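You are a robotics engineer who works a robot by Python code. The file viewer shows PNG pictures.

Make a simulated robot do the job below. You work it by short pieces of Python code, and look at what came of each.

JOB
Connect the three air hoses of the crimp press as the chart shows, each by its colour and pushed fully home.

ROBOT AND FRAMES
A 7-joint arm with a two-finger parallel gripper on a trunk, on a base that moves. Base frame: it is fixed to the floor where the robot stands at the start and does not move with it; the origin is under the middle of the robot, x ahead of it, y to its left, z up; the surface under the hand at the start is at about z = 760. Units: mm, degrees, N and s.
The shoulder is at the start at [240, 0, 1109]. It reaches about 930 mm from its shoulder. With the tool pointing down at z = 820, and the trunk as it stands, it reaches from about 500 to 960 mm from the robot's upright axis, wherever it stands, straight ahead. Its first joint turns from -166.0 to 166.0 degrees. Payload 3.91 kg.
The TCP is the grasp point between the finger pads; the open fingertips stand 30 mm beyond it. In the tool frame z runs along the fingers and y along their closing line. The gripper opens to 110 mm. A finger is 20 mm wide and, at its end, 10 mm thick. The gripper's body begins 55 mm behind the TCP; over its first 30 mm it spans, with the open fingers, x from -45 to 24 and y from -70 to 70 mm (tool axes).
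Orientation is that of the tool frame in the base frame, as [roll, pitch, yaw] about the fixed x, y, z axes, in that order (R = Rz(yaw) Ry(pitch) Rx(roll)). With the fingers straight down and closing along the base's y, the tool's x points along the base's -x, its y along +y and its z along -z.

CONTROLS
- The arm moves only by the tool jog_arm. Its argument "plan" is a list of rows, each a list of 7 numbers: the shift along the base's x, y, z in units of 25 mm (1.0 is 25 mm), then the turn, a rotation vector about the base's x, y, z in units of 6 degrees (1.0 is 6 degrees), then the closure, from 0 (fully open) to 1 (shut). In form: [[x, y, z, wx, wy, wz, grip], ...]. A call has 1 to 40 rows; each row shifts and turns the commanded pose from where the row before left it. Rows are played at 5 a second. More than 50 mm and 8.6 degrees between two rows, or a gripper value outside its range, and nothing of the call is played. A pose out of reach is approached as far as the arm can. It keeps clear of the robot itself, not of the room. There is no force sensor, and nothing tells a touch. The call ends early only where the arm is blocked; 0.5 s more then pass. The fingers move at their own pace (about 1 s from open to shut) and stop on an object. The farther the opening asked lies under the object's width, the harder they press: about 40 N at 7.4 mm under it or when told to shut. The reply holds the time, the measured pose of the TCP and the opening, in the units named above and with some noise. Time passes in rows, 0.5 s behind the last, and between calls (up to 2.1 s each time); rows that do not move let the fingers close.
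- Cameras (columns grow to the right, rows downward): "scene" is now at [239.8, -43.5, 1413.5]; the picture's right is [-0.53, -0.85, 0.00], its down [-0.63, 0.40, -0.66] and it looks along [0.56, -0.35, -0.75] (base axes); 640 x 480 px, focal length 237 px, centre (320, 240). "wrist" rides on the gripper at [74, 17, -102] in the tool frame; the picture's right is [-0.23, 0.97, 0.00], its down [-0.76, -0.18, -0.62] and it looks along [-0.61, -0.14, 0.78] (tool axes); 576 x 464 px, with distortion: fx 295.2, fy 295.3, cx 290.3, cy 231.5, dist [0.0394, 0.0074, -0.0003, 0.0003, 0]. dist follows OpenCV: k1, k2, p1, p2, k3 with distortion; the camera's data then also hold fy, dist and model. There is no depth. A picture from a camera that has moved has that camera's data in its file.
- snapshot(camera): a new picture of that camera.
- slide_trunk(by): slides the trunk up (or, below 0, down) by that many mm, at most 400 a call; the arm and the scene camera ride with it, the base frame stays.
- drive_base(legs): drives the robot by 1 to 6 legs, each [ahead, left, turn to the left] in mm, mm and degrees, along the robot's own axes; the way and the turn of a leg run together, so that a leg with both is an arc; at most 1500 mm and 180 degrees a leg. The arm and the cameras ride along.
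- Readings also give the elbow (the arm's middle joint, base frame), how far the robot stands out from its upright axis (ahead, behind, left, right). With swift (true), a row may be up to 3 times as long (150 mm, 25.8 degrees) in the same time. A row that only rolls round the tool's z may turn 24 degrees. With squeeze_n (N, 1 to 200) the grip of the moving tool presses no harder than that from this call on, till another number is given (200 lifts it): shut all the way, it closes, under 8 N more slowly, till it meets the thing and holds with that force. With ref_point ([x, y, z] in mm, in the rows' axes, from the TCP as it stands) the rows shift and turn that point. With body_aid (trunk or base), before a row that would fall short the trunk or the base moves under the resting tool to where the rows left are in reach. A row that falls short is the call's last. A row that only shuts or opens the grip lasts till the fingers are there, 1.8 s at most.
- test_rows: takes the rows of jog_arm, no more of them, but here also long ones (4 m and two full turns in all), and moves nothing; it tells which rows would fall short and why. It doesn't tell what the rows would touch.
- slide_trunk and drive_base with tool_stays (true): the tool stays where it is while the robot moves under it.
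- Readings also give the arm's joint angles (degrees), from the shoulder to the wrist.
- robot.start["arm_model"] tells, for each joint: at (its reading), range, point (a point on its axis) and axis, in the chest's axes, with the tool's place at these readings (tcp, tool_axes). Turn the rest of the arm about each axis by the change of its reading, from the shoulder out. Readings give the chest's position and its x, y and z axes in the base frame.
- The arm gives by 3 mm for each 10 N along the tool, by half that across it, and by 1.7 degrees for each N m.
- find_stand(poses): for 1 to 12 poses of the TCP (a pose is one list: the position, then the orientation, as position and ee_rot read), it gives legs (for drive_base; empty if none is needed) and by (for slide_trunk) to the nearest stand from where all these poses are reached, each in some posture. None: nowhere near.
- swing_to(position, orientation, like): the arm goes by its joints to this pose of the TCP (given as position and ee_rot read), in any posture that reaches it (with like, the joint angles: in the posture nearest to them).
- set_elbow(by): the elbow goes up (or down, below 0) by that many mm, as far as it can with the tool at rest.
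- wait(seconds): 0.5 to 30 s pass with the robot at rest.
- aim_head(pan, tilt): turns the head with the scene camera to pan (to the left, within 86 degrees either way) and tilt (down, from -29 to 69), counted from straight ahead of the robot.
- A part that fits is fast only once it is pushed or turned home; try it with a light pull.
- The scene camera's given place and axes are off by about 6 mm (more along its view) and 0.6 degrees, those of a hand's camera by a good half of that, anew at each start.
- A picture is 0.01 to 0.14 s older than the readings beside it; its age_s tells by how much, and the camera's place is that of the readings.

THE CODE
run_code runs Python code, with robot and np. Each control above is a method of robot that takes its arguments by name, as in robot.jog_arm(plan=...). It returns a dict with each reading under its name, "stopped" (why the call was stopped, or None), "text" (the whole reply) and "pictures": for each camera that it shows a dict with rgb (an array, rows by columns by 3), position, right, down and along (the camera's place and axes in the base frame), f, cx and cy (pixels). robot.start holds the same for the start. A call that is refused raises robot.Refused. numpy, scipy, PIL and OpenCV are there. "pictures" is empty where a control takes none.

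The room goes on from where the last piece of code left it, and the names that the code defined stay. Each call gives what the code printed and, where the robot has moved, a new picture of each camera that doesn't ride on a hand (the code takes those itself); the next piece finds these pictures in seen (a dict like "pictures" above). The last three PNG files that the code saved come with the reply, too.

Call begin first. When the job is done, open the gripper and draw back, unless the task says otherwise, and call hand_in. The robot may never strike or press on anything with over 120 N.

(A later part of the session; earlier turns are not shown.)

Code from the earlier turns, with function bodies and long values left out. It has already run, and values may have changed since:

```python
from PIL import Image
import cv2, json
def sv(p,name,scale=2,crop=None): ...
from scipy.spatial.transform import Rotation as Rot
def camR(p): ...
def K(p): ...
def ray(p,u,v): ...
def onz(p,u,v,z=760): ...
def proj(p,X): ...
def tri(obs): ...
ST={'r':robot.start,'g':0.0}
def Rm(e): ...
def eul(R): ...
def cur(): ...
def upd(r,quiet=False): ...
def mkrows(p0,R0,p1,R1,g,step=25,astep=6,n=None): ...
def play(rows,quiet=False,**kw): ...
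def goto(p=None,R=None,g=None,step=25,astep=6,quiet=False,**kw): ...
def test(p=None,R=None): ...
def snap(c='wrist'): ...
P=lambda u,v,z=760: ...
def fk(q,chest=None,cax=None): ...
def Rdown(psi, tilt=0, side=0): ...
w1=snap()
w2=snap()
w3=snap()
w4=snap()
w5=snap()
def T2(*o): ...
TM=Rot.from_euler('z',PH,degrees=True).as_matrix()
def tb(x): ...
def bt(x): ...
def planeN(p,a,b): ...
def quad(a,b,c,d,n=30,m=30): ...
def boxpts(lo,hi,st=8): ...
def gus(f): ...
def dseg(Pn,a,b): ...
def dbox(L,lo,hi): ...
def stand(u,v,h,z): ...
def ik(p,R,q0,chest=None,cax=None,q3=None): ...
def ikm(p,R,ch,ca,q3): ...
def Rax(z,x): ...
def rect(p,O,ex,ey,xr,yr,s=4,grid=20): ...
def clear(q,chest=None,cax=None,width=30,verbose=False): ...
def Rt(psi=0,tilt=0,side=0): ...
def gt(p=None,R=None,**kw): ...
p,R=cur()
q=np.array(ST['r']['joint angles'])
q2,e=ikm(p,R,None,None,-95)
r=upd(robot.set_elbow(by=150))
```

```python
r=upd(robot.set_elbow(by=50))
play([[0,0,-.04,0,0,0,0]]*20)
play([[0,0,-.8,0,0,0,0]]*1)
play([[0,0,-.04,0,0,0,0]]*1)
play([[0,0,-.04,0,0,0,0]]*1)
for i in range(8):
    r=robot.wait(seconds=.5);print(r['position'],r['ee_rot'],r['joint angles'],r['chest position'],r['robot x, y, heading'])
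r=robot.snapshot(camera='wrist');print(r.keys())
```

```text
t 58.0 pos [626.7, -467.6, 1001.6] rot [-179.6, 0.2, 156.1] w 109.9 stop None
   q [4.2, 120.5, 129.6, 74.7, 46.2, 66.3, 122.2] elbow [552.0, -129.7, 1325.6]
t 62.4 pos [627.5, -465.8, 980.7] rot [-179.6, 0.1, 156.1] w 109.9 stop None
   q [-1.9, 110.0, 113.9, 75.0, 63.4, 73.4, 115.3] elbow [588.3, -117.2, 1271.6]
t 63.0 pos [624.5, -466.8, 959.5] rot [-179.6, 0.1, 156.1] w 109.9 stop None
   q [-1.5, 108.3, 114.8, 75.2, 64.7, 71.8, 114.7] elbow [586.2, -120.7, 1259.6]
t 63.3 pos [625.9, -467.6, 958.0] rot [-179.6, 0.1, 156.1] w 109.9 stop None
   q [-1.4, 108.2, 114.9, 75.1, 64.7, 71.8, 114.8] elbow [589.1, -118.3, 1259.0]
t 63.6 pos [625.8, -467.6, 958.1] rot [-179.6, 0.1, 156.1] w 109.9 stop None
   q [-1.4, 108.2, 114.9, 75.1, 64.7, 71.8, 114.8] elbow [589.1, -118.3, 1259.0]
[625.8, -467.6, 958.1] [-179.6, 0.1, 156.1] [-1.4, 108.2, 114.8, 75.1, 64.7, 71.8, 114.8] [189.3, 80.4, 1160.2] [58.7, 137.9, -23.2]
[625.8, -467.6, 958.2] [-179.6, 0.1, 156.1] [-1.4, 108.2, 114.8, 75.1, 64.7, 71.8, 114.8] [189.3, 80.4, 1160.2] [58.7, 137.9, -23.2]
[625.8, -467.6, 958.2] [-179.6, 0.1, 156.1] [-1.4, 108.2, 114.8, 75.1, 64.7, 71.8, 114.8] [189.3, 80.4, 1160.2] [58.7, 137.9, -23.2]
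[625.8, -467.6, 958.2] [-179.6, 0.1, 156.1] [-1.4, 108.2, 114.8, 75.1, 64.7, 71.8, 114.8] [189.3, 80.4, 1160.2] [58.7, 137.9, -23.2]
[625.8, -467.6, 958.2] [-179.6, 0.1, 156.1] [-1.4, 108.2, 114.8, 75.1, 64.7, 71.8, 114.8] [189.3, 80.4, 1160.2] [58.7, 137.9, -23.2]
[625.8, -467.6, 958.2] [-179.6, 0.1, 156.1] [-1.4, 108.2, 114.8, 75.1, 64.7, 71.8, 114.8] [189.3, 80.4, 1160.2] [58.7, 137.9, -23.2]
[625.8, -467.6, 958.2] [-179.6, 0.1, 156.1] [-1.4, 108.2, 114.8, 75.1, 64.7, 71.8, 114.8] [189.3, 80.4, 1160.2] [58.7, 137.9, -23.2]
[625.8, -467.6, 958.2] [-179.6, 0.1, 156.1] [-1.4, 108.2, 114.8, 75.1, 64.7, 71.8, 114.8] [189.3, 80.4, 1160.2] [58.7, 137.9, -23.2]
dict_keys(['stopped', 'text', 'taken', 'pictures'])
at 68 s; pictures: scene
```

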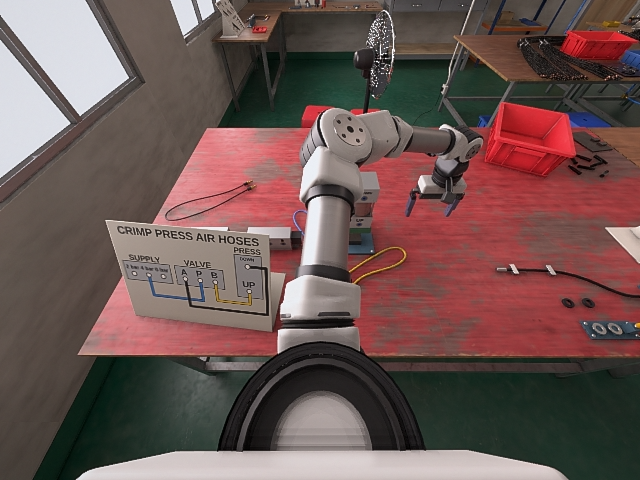

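```python
gt([720,-250,1150],Rt(0,0),step=40)
q=np.array(ST['r']['joint angles'])
def swq(q,quiet=False):
    p,R,_,_=fk(q)
    try:
        r=upd(robot.swing_to(position=p.tolist(),orientation=eul(R).tolist(),like=list(map(float,q))),quiet);return r
    except robot.Refused as ex: print('refused',ex)
def pathinfo(qa,qb):
    L=[fk(qa+(qb-qa)*t) for t in np.linspace(0,1,21)];Pp=np.array([l[0] for l in L])
    print('dev',dseg(Pp,Pp[0],Pp[-1]+1e-3).max().round(),'minz',Pp[:,2].min().round(),'ends',tb(Pp[0]),tb(Pp[-1]),'clear',min(min(v[1] for v in clear(qa+(qb-qa)*t,width=110).values()) for t in np.linspace(0,1,11)))
qs=[q,np.array([28,95,90,18,80,45,90.]),np.array([35,95,90,14,60,15,60.]),np.array([45,95,-90,14,-60,15,30.]),np.array([52,95,-90,18,-80,45,0.]),np.array([65,105,-95,55,-75,95,-15.])]
for a,b in zip(qs[:-1],qs[1:]): pathinfo(a,b)
```

```text
t 69.4 pos [555.9, -520.6, 1155.1] rot [179.9, 0.1, 156.2] w 109.9 stop None
   q [8.4, 114.7, 97.3, 61.2, 65.0, 95.8, 111.1] elbow [543.1, -163.5, 1308.1]
   table pos [ 720.  -248.2 1155.1] {'chart': ('upper', 275), 'press': ('fing', 199), 'valve': ('elbow', 472), 'supply': ('elbow', 585)}
dev 33.0 minz 1095.0 ends [ 719.8 -247.1 1155.6] [ 912.1 -401.3 1094.5] clear 163
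dev 9.0 minz 1095.0 ends [ 912.1 -401.3 1094.5] [ 893.4 -491.9 1196.2] clear 163
dev 235.0 minz 1196.0 ends [ 893.4 -491.9 1196.2] [ 998.1 -364.6 1196.3] clear 198
dev 9.0 minz 1095.0 ends [ 998.1 -364.6 1196.3] [ 912.8 -400.5 1094.6] clear 213
dev 28.0 minz 1085.0 ends [ 912.8 -400.5 1094.6] [ 767.3 -239.2 1086.3] clear 166
at 69 s; pictures: scene
```

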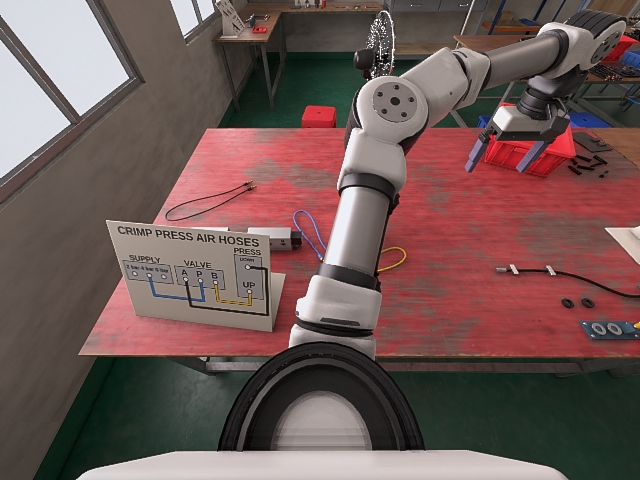

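```python
qs=[np.array([28,95,90,18,80,45,90.]),np.array([35,95,90,16,60,15,60.]),np.array([40,92,0,16,0,15,45.]),np.array([45,95,-90,16,-60,15,30.]),np.array([52,95,-90,18,-80,45,0.]),np.array([65,105,-95,55,-75,95,-15.])]
for qq in qs:
    r=swq(qq)
    if r is None or r['stopped']: break
```

```text
t 71.2 pos [668.2, -737.6, 1094.7] rot [-130.2, -8.5, -160.4] w 109.9 stop None
   q [27.8, 95.9, 95.1, 18.2, 74.5, 44.4, 90.4] elbow [478.1, -263.5, 1196.0]
t 72.6 pos [594.5, -820.3, 1196.0] rot [-106.0, -57.9, -158.0] w 109.9 stop None
   q [33.7, 94.7, 87.5, 18.6, 68.2, 14.8, 54.0] elbow [443.5, -278.6, 1195.2]
t 75.8 pos [673.3, -749.4, 1401.1] rot [47.6, 36.5, -2.0] w 109.9 stop None
   q [40.3, 91.5, -2.2, 17.3, 3.8, 14.1, 43.4] elbow [443.0, -280.4, 1206.9]
t 79.1 pos [777.0, -727.4, 1197.3] rot [-99.7, -30.9, -130.2] w 109.9 stop None
   q [46.1, 95.7, -93.1, 18.5, -60.5, 14.1, 33.7] elbow [436.7, -285.2, 1198.0]
t 80.4 pos [669.2, -738.1, 1093.7] rot [-167.4, -49.3, -66.3] w 109.9 stop None
   q [53.3, 95.0, -90.3, 20.6, -80.8, 44.5, 1.5] elbow [396.0, -299.5, 1194.6]
t 82.2 pos [602.4, -531.3, 1086.5] rot [179.6, 0.1, -18.5] w 109.9 stop None
   q [65.4, 105.2, -95.1, 56.0, -75.0, 94.3, -14.6] elbow [321.6, -304.8, 1255.4]
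at 82 s; pictures: scene
```

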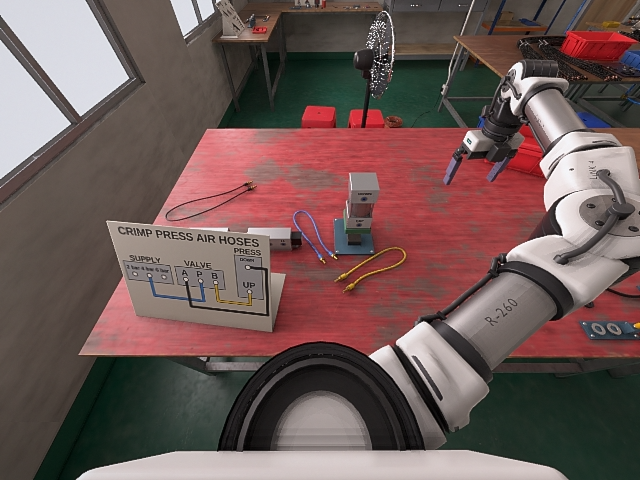

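```python
play([[0,0,-.04,0,0,0,0]]*20)
play([[0,0,.04,0,0,0,0]]*20)
play([[0,0,-.04,0,0,0,0]]*20)
```

```text
t 86.5 pos [602.0, -530.4, 1066.4] rot [-179.8, 0.5, -18.5] w 109.9 stop None
   q [65.6, 103.7, -95.8, 56.9, -75.4, 93.2, -14.2] elbow [320.2, -308.5, 1242.8]
t 90.9 pos [603.6, -531.1, 1085.8] rot [-179.8, 0.5, -18.5] w 109.9 stop None
   q [64.7, 105.0, -95.2, 54.9, -74.8, 94.9, -15.0] elbow [325.9, -307.1, 1255.3]
t 95.2 pos [603.3, -530.9, 1064.5] rot [-179.8, 0.5, -18.5] w 109.9 stop None
   q [65.3, 103.6, -95.9, 56.4, -75.5, 93.2, -14.4] elbow [321.0, -309.3, 1245.5]
at 95 s; pictures: scene
```

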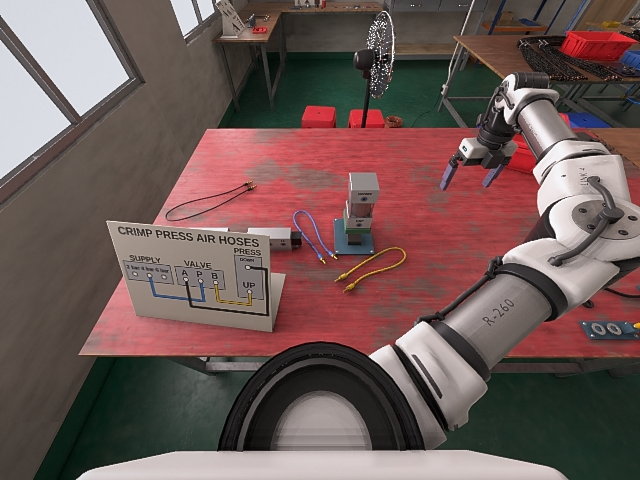

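```python
def settle(s=0.8): return upd(robot.wait(seconds=s),True)
def interp(p0,R0,p1,R1,t):
    rv=Rot.from_matrix(R1@R0.T).as_rotvec();return p0+(p1-p0)*t,Rot.from_rotvec(rv*t).as_matrix()@R0
def predict(wps,width=None,q3=None,verbose=False):
    p0,R0=cur();q=np.array(ST['r']['joint angles'],float);worst={};emax=0;width=ST['r']['width'] if width is None else width
    for p1,R1 in wps:
        n=int(max(2,np.linalg.norm(p1-p0)/25,np.linalg.norm(Rot.from_matrix(R1@R0.T).as_rotvec(degrees=True))/12))
        for t in np.linspace(0,1,n+1)[1:]:
            p,R=interp(p0,R0,p1,R1,t);q,e=ik(p,R,q,q3=(q[2] if q3 is None else q3));emax=max(emax,e)
            for k,v in clear(q,width=width).items():
                if k not in worst or v[1]<worst[k][1]: worst[k]=v
        p0,R0=p1,R1
    return worst,emax,q
def mv(p=None,R=None,g=None,minc=12,step=25,astep=6,fine=False,quiet=False,ignore=(),**kw):
    p0,R0=cur();p1=p0 if p is None else bt(p);R1=R0 if R is None else R
    w=ST['r']['width'] if g is None else max(ST['r']['width'],110*(1-g))
    worst,e,q=predict([(p1,R1)],w)
    bad=[(k,v) for k,v in worst.items() if v[1]<minc and k not in ignore]
    if bad or e>3: raise RuntimeError(f'unsafe {worst} e={e:.1f} q={q.round()}')
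    r=goto(p1,R1,g,step,astep,True,**kw)
    if r['stopped']: raise RuntimeError('stopped '+r['text'])
    r=settle()
    if fine:
        for i in range(3):
            a,Ra=cur()
            if np.linalg.norm(a-p1)<.45 and np.linalg.norm(Rot.from_matrix(R1@Ra.T).as_rotvec(degrees=True))<.2: break
            goto(p1,R1,quiet=True);r=settle()
    a,Ra=cur()
    if not quiet: print('at',tb(a),'err',tb(a-p1),'rerr',tb(Rot.from_matrix(Ra@R1.T).as_rotvec(degrees=True)),'w',r['width'],'q',np.round(r['joint angles']),'min',min(clear(r['joint angles'],width=r['width']).items(),key=lambda x:x[1][1]))
    return r
VIEWS=[]
def view(name=None,scale=2):
    p=snap();VIEWS.append(p)
    if name: sv(p,name,scale)
    return p
mv([600,-150,1090],Rt(230))
mv([600,60,1000],Rt(270));view()
mv([600,120,900],Rt(300),g=.0);view('a.png')
mv([630,130,900],Rt(0));view('b.png')
mv([600,100,900],Rt(40));view('c.png')
```

```text
at [ 602.  -147.8 1091. ] err [2.  2.2 1. ] rerr [ 0.1 -0.3 -0.2] w 109.9 q [ 96. 107. -83. 106. -72.  92. -38.] min ('press', ('cam', 171))
at [597.6  55.2 999. ] err [-2.4 -4.8 -1. ] rerr [-0.1 -0.3  0.1] w 109.9 q [ 81. 101. -89. 129. -80.  84. -42.] min ('press', ('fing', 67))
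at [598.9 119.2 899.6] err [-1.1 -0.8 -0.4] rerr [-0.6  0.4 -0. ] w 109.9 q [  69.   95. -102.  130.  -94.   78.  -59.] min ('chart', ('cam', 43))
at [631.1 131.9 901.3] err [1.1 1.9 1.3] rerr [ 0.1 -0.   0. ] w 109.9 q [  65.   94. -102.  124.  -93.   78. -120.] min ('press', ('body', 66))
at [602.6 100.  899.2] err [ 2.6 -0.  -0.8] rerr [ 0.2  0.4 -0.1] w 109.9 q [  72.   97. -104.  129.  -93.   75. -162.] min ('press', ('body', 75))
at 110 s; pictures: scene, a.png, b.png, c.png
```

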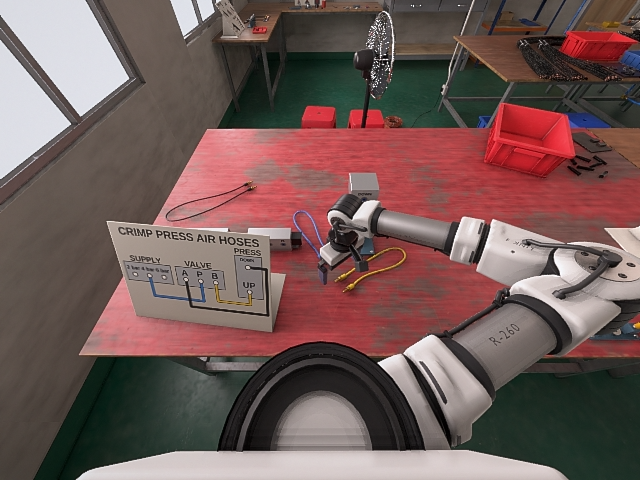

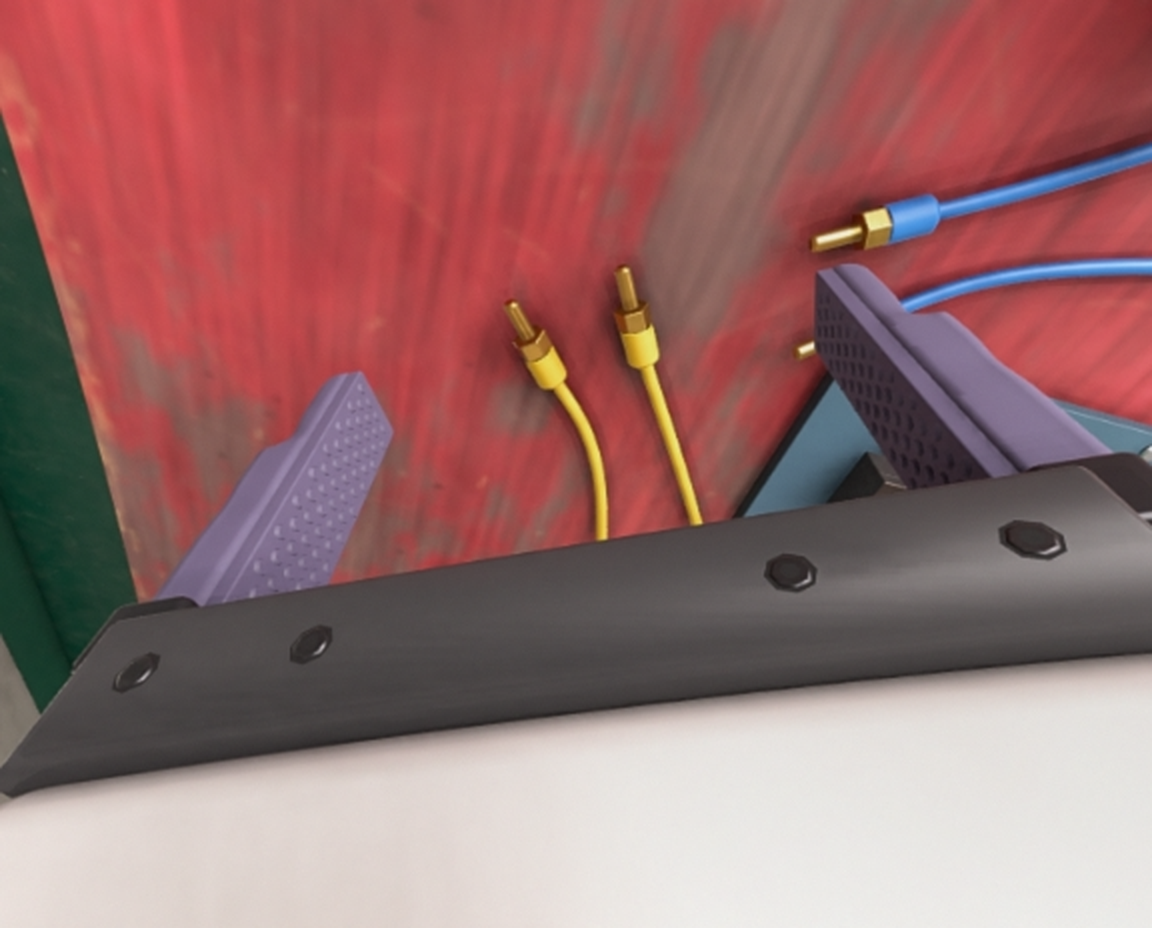

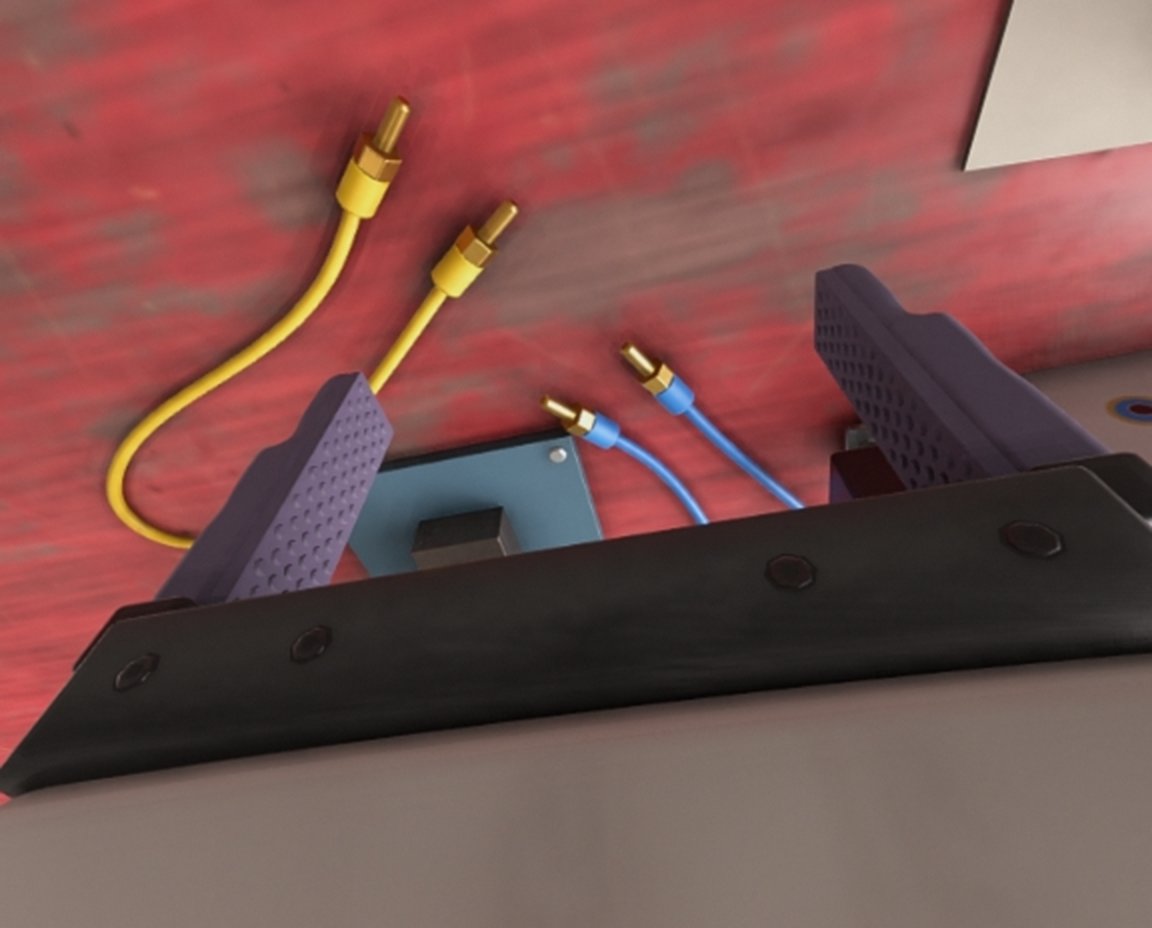

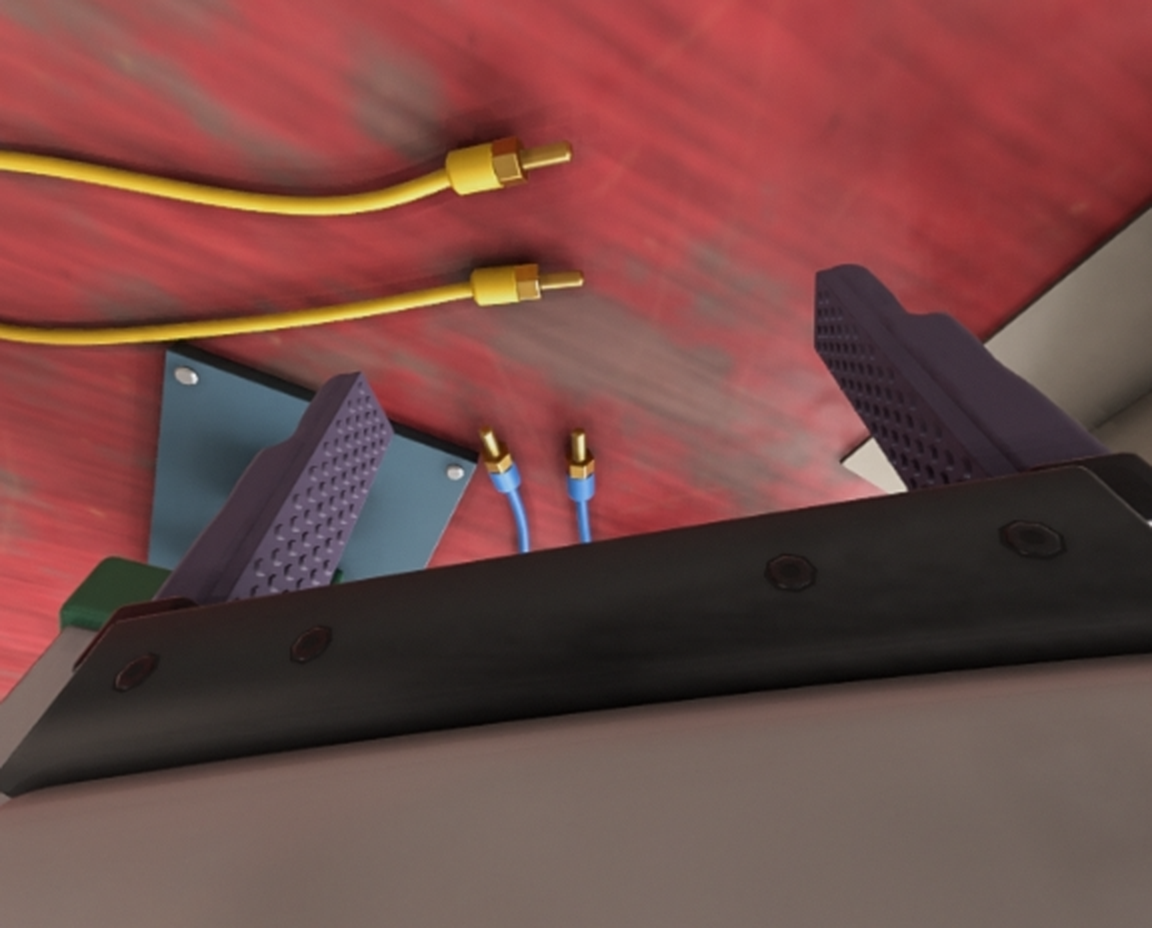

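```python
def trymv(*a,**k):
    try: mv(*a,**k);return True
    except RuntimeError as e: print(e);return False
CAMT=np.array([74,17,-102.])
def lookpose(cam,target,roll=0,ang=24):
    # table coords; target is seen 'ang' deg off the tool z toward -x
    cam=np.array(cam,float);d=np.array(target,float)-cam;d/=np.linalg.norm(d)
    psi=np.degrees(np.arctan2(d[1],d[0]));el=np.degrees(np.arccos(-d[2]))
    R=Rot.from_rotvec(bt(d)*np.radians(roll)).as_matrix()@Rt(psi,el-ang)
    return tb(bt(cam)-R@CAMT),R
for i,(c,t) in enumerate([([540,20,1010],[741,36,930]),([560,-80,1080],[741,36,970]),([560,130,1090],[741,36,970])]):
    p,R=lookpose(c,t,ang=20);print(p)
    if trymv(p,R): view('abc'[i]+'.png')
```

```text
[666.4  13.  997.5]
at [663.6  13.3 997. ] err [-2.8  0.3 -0.5] rerr [ 0. -0.  0.] w 109.9 q [ 100.   82.  -94.  140. -130.   56. -135.] min ('press', ('fing', 47))
[ 673.3  -27.6 1055.7]
unsafe {'chart': ('fing', 211), 'press': ('fing', 32), 'valve': ('fing', 258), 'supply': ('fing', 462)} e=49.7 q=[ 100.   99.  -88.  130.  -90.   43. -172.]
[ 660.4   58.7 1058.4]
at [ 660.3   58.2 1057.4] err [-0.1 -0.5 -1. ] rerr [-0.2  0.  -0. ] w 109.9 q [  76.   88.  -80.  140. -124.   97.  -93.] min ('press', ('fing', 36))
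at 115 s; pictures: scene, a.png, c.png
```

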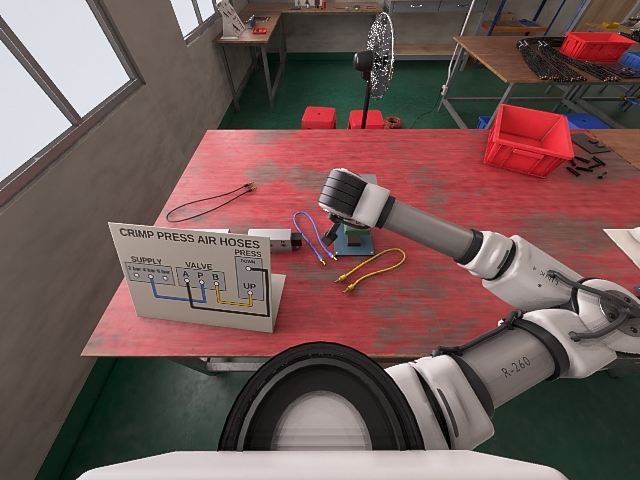

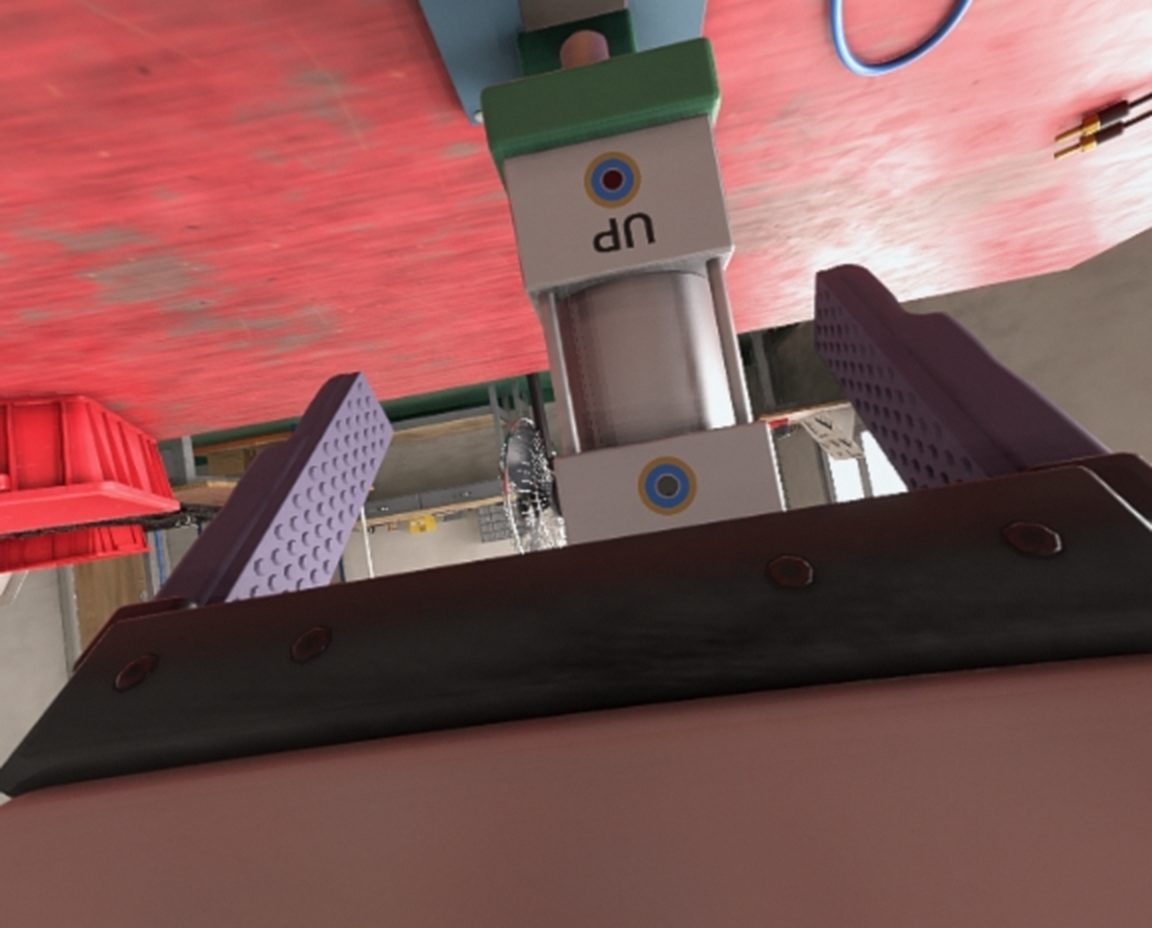

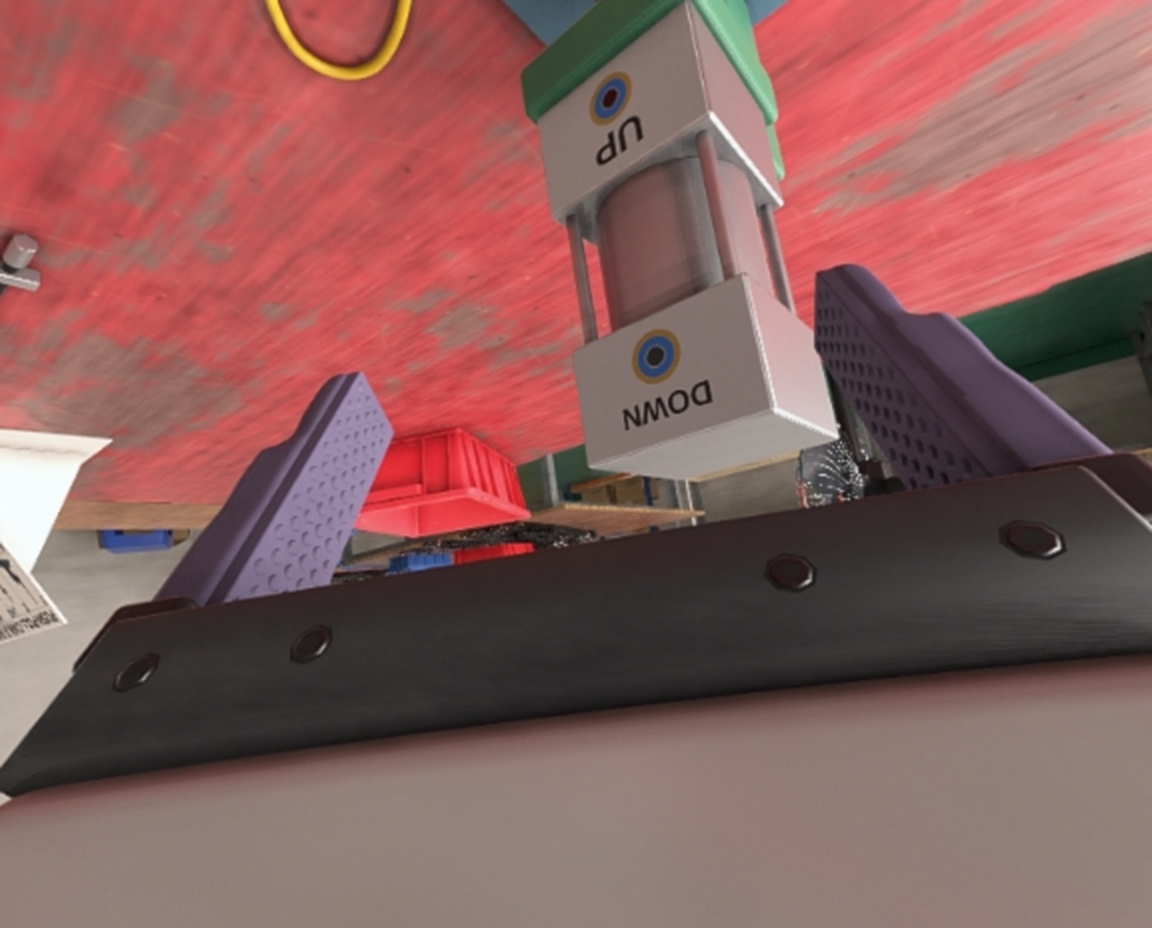

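```python
mv([630,60,980],Rt(-10,10),g=.7)
mv([670,170,900],Rt(10,10,0));view()
if trymv([700,240,880],Rt(10,5,15)): view('a.png')
if trymv([705,320,870],Rt(0,-8,25)): view('b.png')
if trymv([712,400,870],Rt(0,-12,30)): view('c.png')
print(clear(ST['r']['joint angles'],width=33,verbose=True))
```

```text
at [631.   60.2 983. ] err [1.  0.2 3. ] rerr [ 0.1 -0.2  0. ] w 32.7 q [  79.   83.  -84.  130. -100.   94. -119.] min ('press', ('body', 70))
at [670.  169.3 900.1] err [-0.  -0.7  0.1] rerr [-0.2  0.5 -0.4] w 32.7 q [  62.   78.  -95.  124. -110.   87. -127.] min ('chart', ('body', 48))
at [700.4 240.9 879.8] err [ 0.4  0.9 -0.2] rerr [ 0.2 -0.5  0.4] w 32.7 q [  54.   72.  -91.  112. -101.   81. -132.] min ('chart', ('cam', 34))
unsafe {'chart': ('cam', 9), 'press': ('fore', 50), 'valve': ('fing', 29), 'supply': ('fing', 131)} e=0.0 q=[  43.   71.  -91.  101.  -88.   76. -126.]
unsafe {'chart': ('cam', 2), 'press': ('fore', 56), 'valve': ('fing', 23), 'supply': ('fing', 57)} e=0.0 q=[  32.   73.  -91.   92.  -81.   71. -127.]
chart {'upper': 302, 'elbow': 336, 'fore': 94, 'wrist': 79, 'hand': 79, 'body': 62, 'cam': 34, 'fing': 103}
press {'upper': 232, 'elbow': 232, 'fore': 64, 'wrist': 72, 'hand': 91, 'body': 76, 'cam': 142, 'fing': 123}
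valve {'upper': 430, 'elbow': 421, 'fore': 220, 'wrist': 219, 'hand': 141, 'body': 108, 'cam': 177, 'fing': 37}
supply {'upper': 603, 'elbow': 616, 'fore': 346, 'wrist': 343, 'hand': 285, 'body': 221, 'cam': 295, 'fing': 210}
{'chart': ('cam', 34), 'press': ('fore', 64), 'valve': ('fing', 37), 'supply': ('fing', 210)}
at 122 s; pictures: scene, a.png
```

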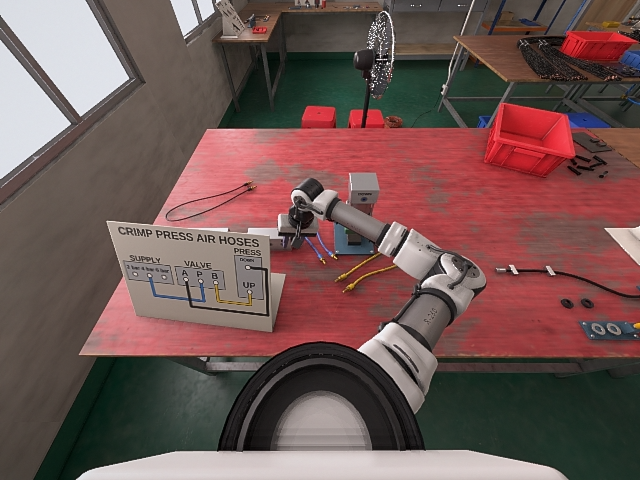

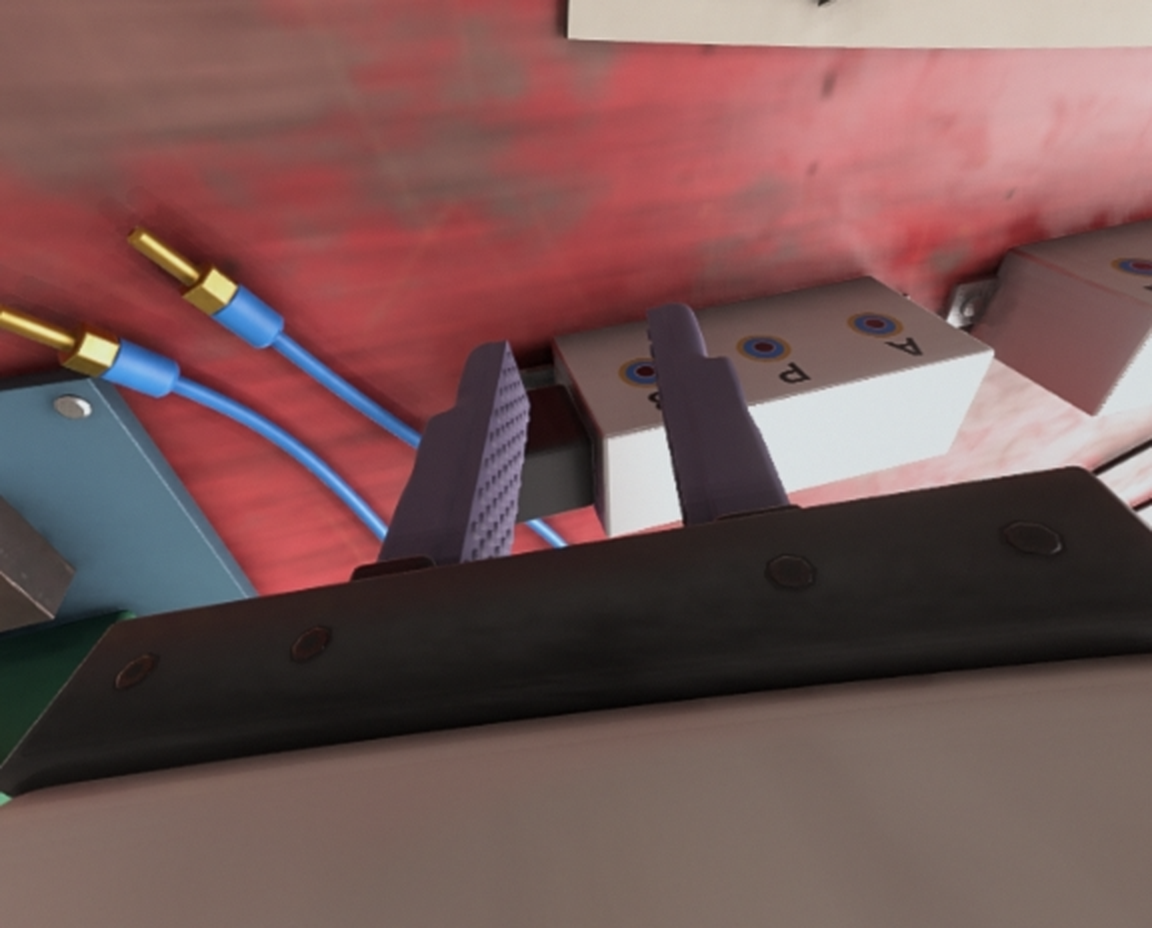

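```python
ok=trymv([735,330,890],Rt(0,-10,20));view()
ok=ok and trymv([750,480,890],Rt(0,-12,20));view('a.png')
ok=ok and trymv([712,480,858],Rt(0,-15,20),minc=8)
ok=ok and trymv([706,490,825],Rt(0,-12,20),minc=8);view('b.png')
ok=ok and trymv([706,550,822],Rt(0,-14,20),minc=8);view('c.png')
print(clear(ST['r']['joint angles'],width=33,verbose=True))
```

```text
at [736.  330.4 891.1] err [1.  0.4 1.1] rerr [-0.3  0.3 -0. ] w 32.7 q [  35.   72.  -84.   92.  -88.   86. -126.] min ('valve', ('fing', 20))
at [746.9 480.5 886.8] err [-3.1  0.5 -3.2] rerr [ 0.  -0.5 -0.2] w 32.7 q [  13.   73.  -82.   75.  -88.   82. -122.] min ('supply', ('fing', 20))
at [712.2 478.1 859.5] err [ 0.2 -1.9  1.5] rerr [ 0.   0.3 -0.1] w 32.7 q [  15.   70.  -84.   79.  -88.   82. -120.] min ('supply', ('fing', 24))
at [706.4 492.9 824.8] err [ 0.4  2.9 -0.2] rerr [-0.   0.3  0. ] w 32.7 q [  14.   68.  -86.   80.  -92.   77. -119.] min ('valve', ('body', 12))
unsafe {'chart': ('fore', 4), 'press': ('elbow', 113), 'valve': ('body', 29), 'supply': ('body', 14)} e=0.0 q=[   4.   70.  -86.   70.  -88.   75. -120.]
chart {'upper': 112, 'elbow': 111, 'fore': 34, 'wrist': 74, 'hand': 93, 'body': 84, 'cam': 28, 'fing': 36}
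press {'upper': 116, 'elbow': 110, 'fore': 100, 'wrist': 300, 'hand': 312, 'body': 309, 'cam': 360, 'fing': 344}
valve {'upper': 240, 'elbow': 232, 'fore': 139, 'wrist': 133, 'hand': 74, 'body': 12, 'cam': 113, 'fing': 39}
supply {'upper': 400, 'elbow': 393, 'fore': 148, 'wrist': 145, 'hand': 71, 'body': 34, 'cam': 113, 'fing': 18}
{'chart': ('cam', 28), 'press': ('fore', 100), 'valve': ('body', 12), 'supply': ('fing', 18)}
at 131 s; pictures: scene, a.png, b.png, c.png
```

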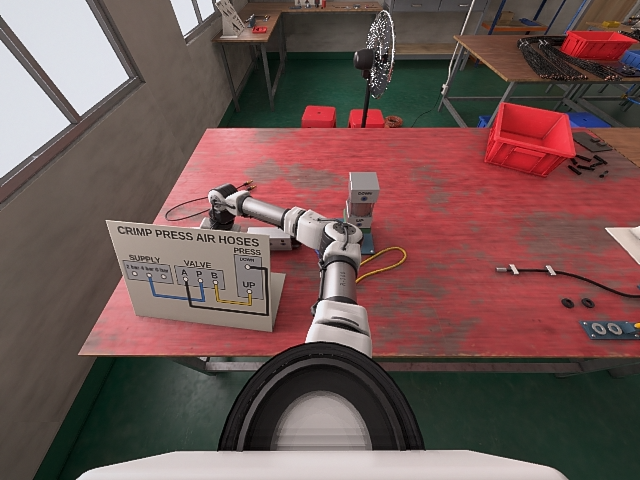

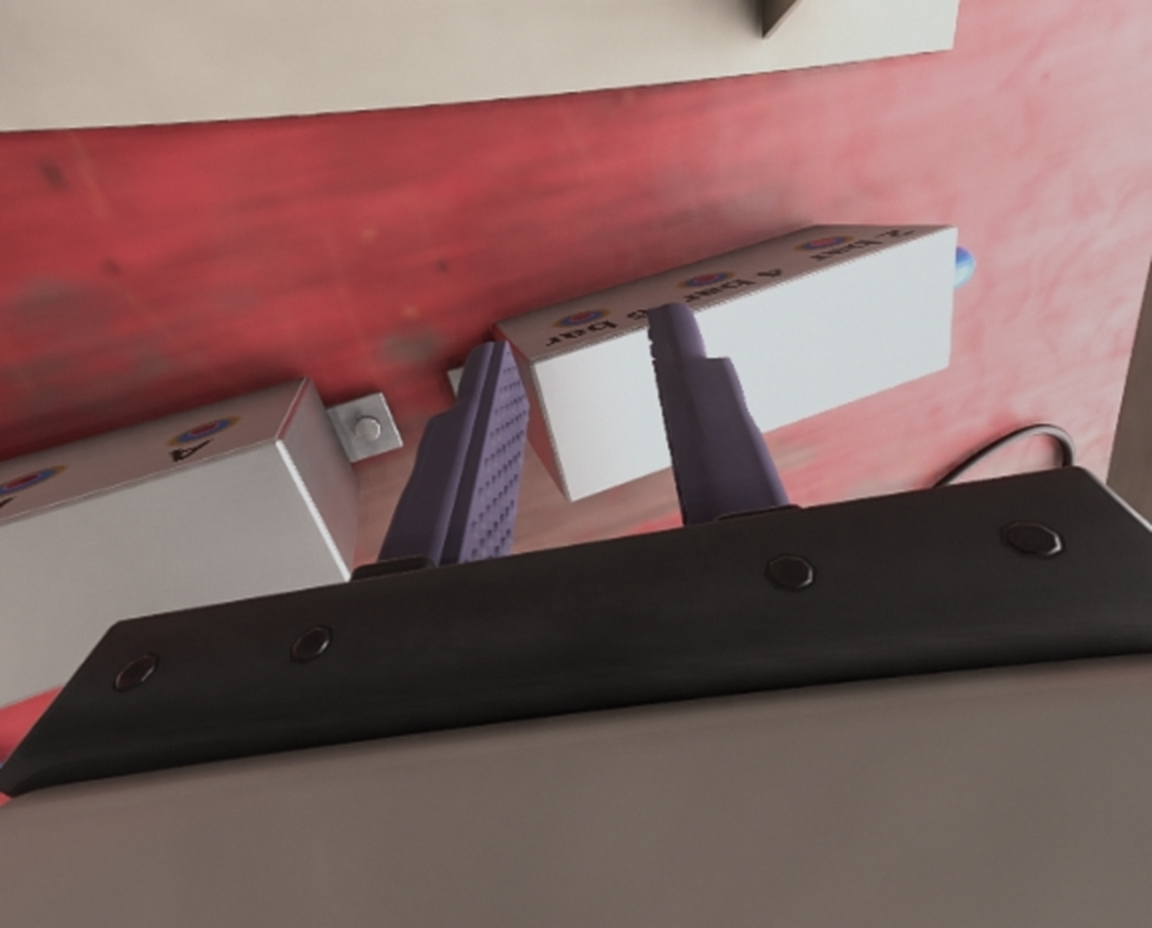

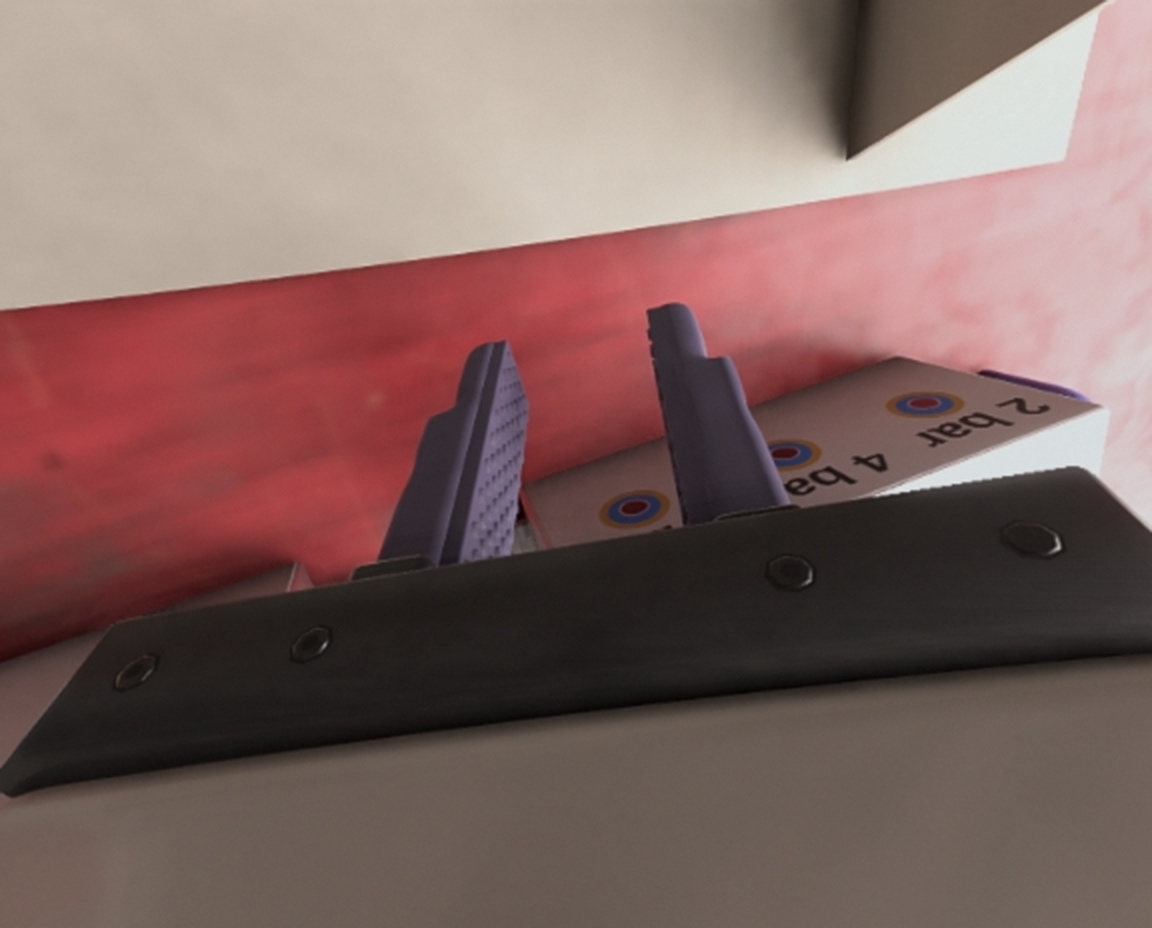

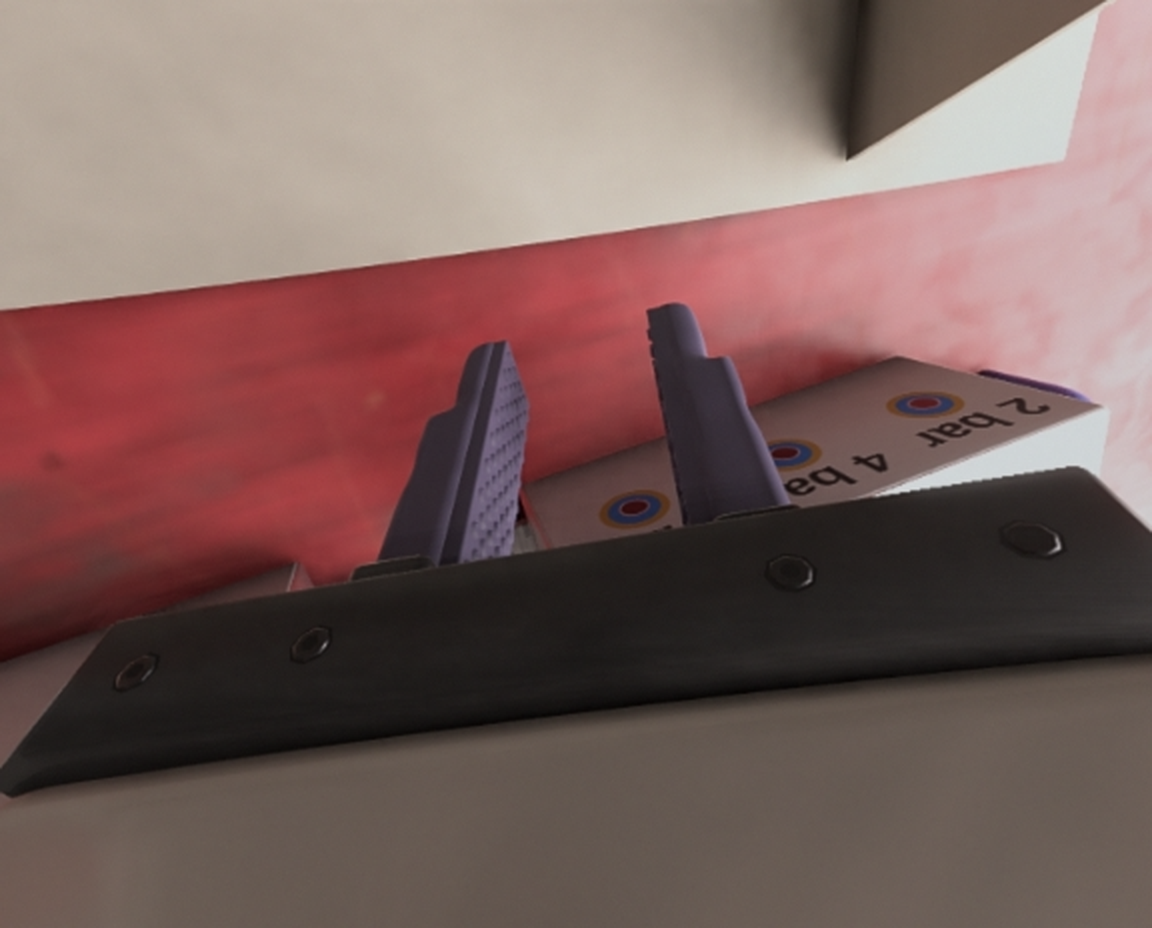

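```python
import copy,pickle
EU,EV,EZ=TM[:,0],TM[:,1],TM[:,2]
PORT={'B':[741,288.5,798.5],'P':[741,336.3,798.5],'A':[741,384.3,798.5],'6':[741,509,798.5],'4':[741,557,798.5],'2':[741,605,798.5],'UP':[741,36.3,903],'DOWN':[741,36.3,1012]}
PORT={k:np.array(v,float) for k,v in PORT.items()}
ALL=[w1,w2,w3,w4,w5]+VIEWS
# mount as given
for p in VIEWS[:3]:
    a,R=p['tcp'];print(np.round((p['position']-a)@R,2),np.round(R.T@camR(p),4).ravel().tolist())
tiles=[];idx=[]
for i,p in enumerate(ALL):
    for k,c in PORT.items():
        C=bt(c);uv=proj(p,C)[0];cc=(C-p['position'])@camR(p)
        d=(C-p['position']);inc=d@EU/np.linalg.norm(d)
        if cc[2]>50 and 8<uv[0]<568 and 8<uv[1]<300-uv[0]*.1 and inc>.25 and np.linalg.norm(d)<420:
            im=rect(p,C,-EV,-EZ,(-16,16),(-16,16),4,0);cv2.putText(im,f'{i}{k}',(2,12),0,.45,(255,255,0),1);tiles.append(im);idx.append((i,k))
while len(tiles)%10: tiles.append(np.zeros_like(tiles[0]))
Image.fromarray(np.vstack([np.hstack(tiles[i:i+10]) for i in range(0,len(tiles),10)])).save('a.png')
```

```text
[  75.1   17.7 -100.9] [-0.2253, -0.7607, -0.6087, 0.9743, -0.1738, -0.1435, 0.0033, -0.6254, 0.7803]
[  74.6   18.4 -102.5] [-0.2263, -0.7615, -0.6073, 0.974, -0.1778, -0.1401, -0.0014, -0.6232, 0.782]
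[  73.7   17.5 -103.2] [-0.2285, -0.7619, -0.6059, 0.9736, -0.179, -0.1421, -0.0002, -0.6223, 0.7827]
at 131 s; pictures: a.png
```

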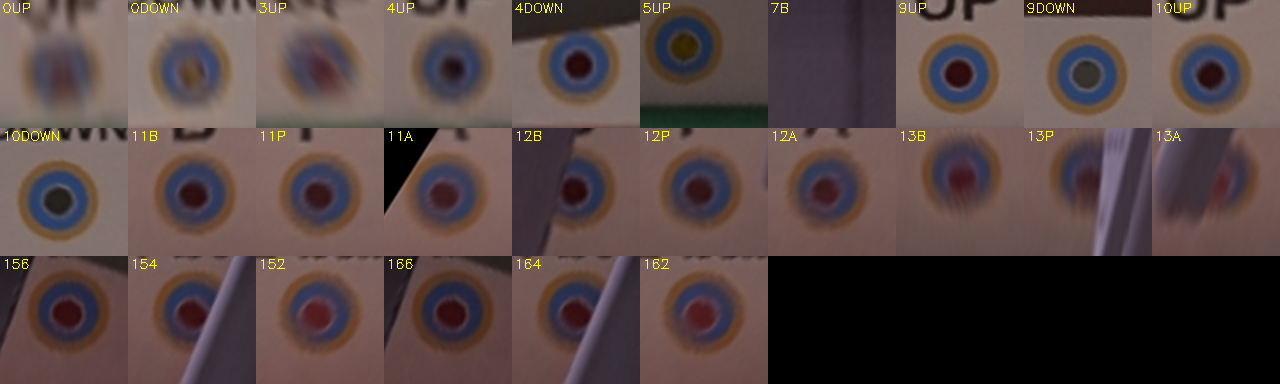

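```python
from scipy.optimize import minimize
def ringfit(p,C,mask=None,init=None,show=False):
    s=4;im=rect(p,C,-EV,-EZ,(-16,16),(-16,16),s,0).astype(float)
    f=(im[...,2]-im[...,0])/(im.sum(-1)+10)
    xs=np.arange(-16,16,1/s);X,Y=np.meshgrid(xs,xs)
    sg=lambda x:1/(1+np.exp(-x))
    W0=np.ones_like(f) if mask is None else mask(X,Y).astype(float)
    def cost(c):
        r=np.hypot(X-c[0],Y-c[1]);w=sg((12-r)*3)*W0
        e=[sg((t-r)/.5) for t in (3.6,7.3,10.)]
        A=np.stack([np.ones_like(r)]+e,-1).reshape(-1,4);ww=np.sqrt(w).ravel()
        co=np.linalg.lstsq(A*ww[:,None],f.ravel()*ww,rcond=None)[0]
        res=(A@co-f.ravel())*ww;m=(f*w).sum()/w.sum()
        return (res**2).sum()/(((f-m)**2)*w).sum()
    if init is None:
        g=[(cost((a,b)),a,b) for a in range(-6,7,2) for b in range(-6,7,2)];init=min(g)[1:]
    o=minimize(cost,np.array(init,float),method='Nelder-Mead',options=dict(xatol=.01,fatol=1e-6,initial_simplex=np.array(init,float)+np.array([[0,0],[1,0],[0,1.]])))
    Pw=C-EV*o.x[0]-EZ*o.x[1]
    return proj(p,Pw)[0],o.fun,o.x
skip={(0,'UP'),(7,'B'),(13,'P'),(13,'A'),(12,'B'),(15,'4'),(16,'4'),(16,'6'),(16,'2')}
OBSV=[]
for i,k in idx:
    if (i,k) in skip: continue
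    uv,c,x=ringfit(ALL[i],bt(PORT[k]));print(i,k,round(c,2),x)
    OBSV.append((i,k,uv))
OBSV.append((15,'4',ringfit(ALL[15],bt(PORT['4']),lambda X,Y:X<2.5-.45*(Y+2),init=(0,-1.5))[0]))
tiles=[]
for i,p in enumerate(ALL):
    im=rect(p,bt([0,0,760]),-EV,-EU,(-330,120),(-800,-430),.7,0);cv2.putText(im,f'{i}',(2,12),0,.45,(255,255,0),1);tiles.append(im)
while len(tiles)%4: tiles.append(np.zeros_like(tiles[0]))
Image.fromarray(np.vstack([np.hstack(tiles[i:i+4]) for i in range(0,len(tiles),4)])).save('a.png')
```

```text
0 DOWN 0.3 [-0.4  1.9]
3 UP 0.69 [0.5 1.2]
4 UP 0.14 [0.8 0.8]
4 DOWN 0.09 [ 0.6 -0. ]
5 UP 0.04 [-5.1 -4.6]
9 UP 0.02 [-0.4  2.4]
9 DOWN 0.04 [-0.3  2.6]
10 UP 0.05 [-1.5  2.6]
10 DOWN 0.03 [-1.6  2.1]
11 B 0.1 [0.5 0.5]
11 P 0.11 [-0.1  0.4]
11 A 0.15 [-0.6  0.4]
12 P 0.13 [-0.9 -0.7]
12 A 0.19 [-1.3 -0.5]
13 B 0.45 [ 0.3 -4.2]
15 6 0.11 [ 0.9 -2. ]
15 2 0.25 [-0.4 -1.8]
at 131 s; pictures: a.png
```

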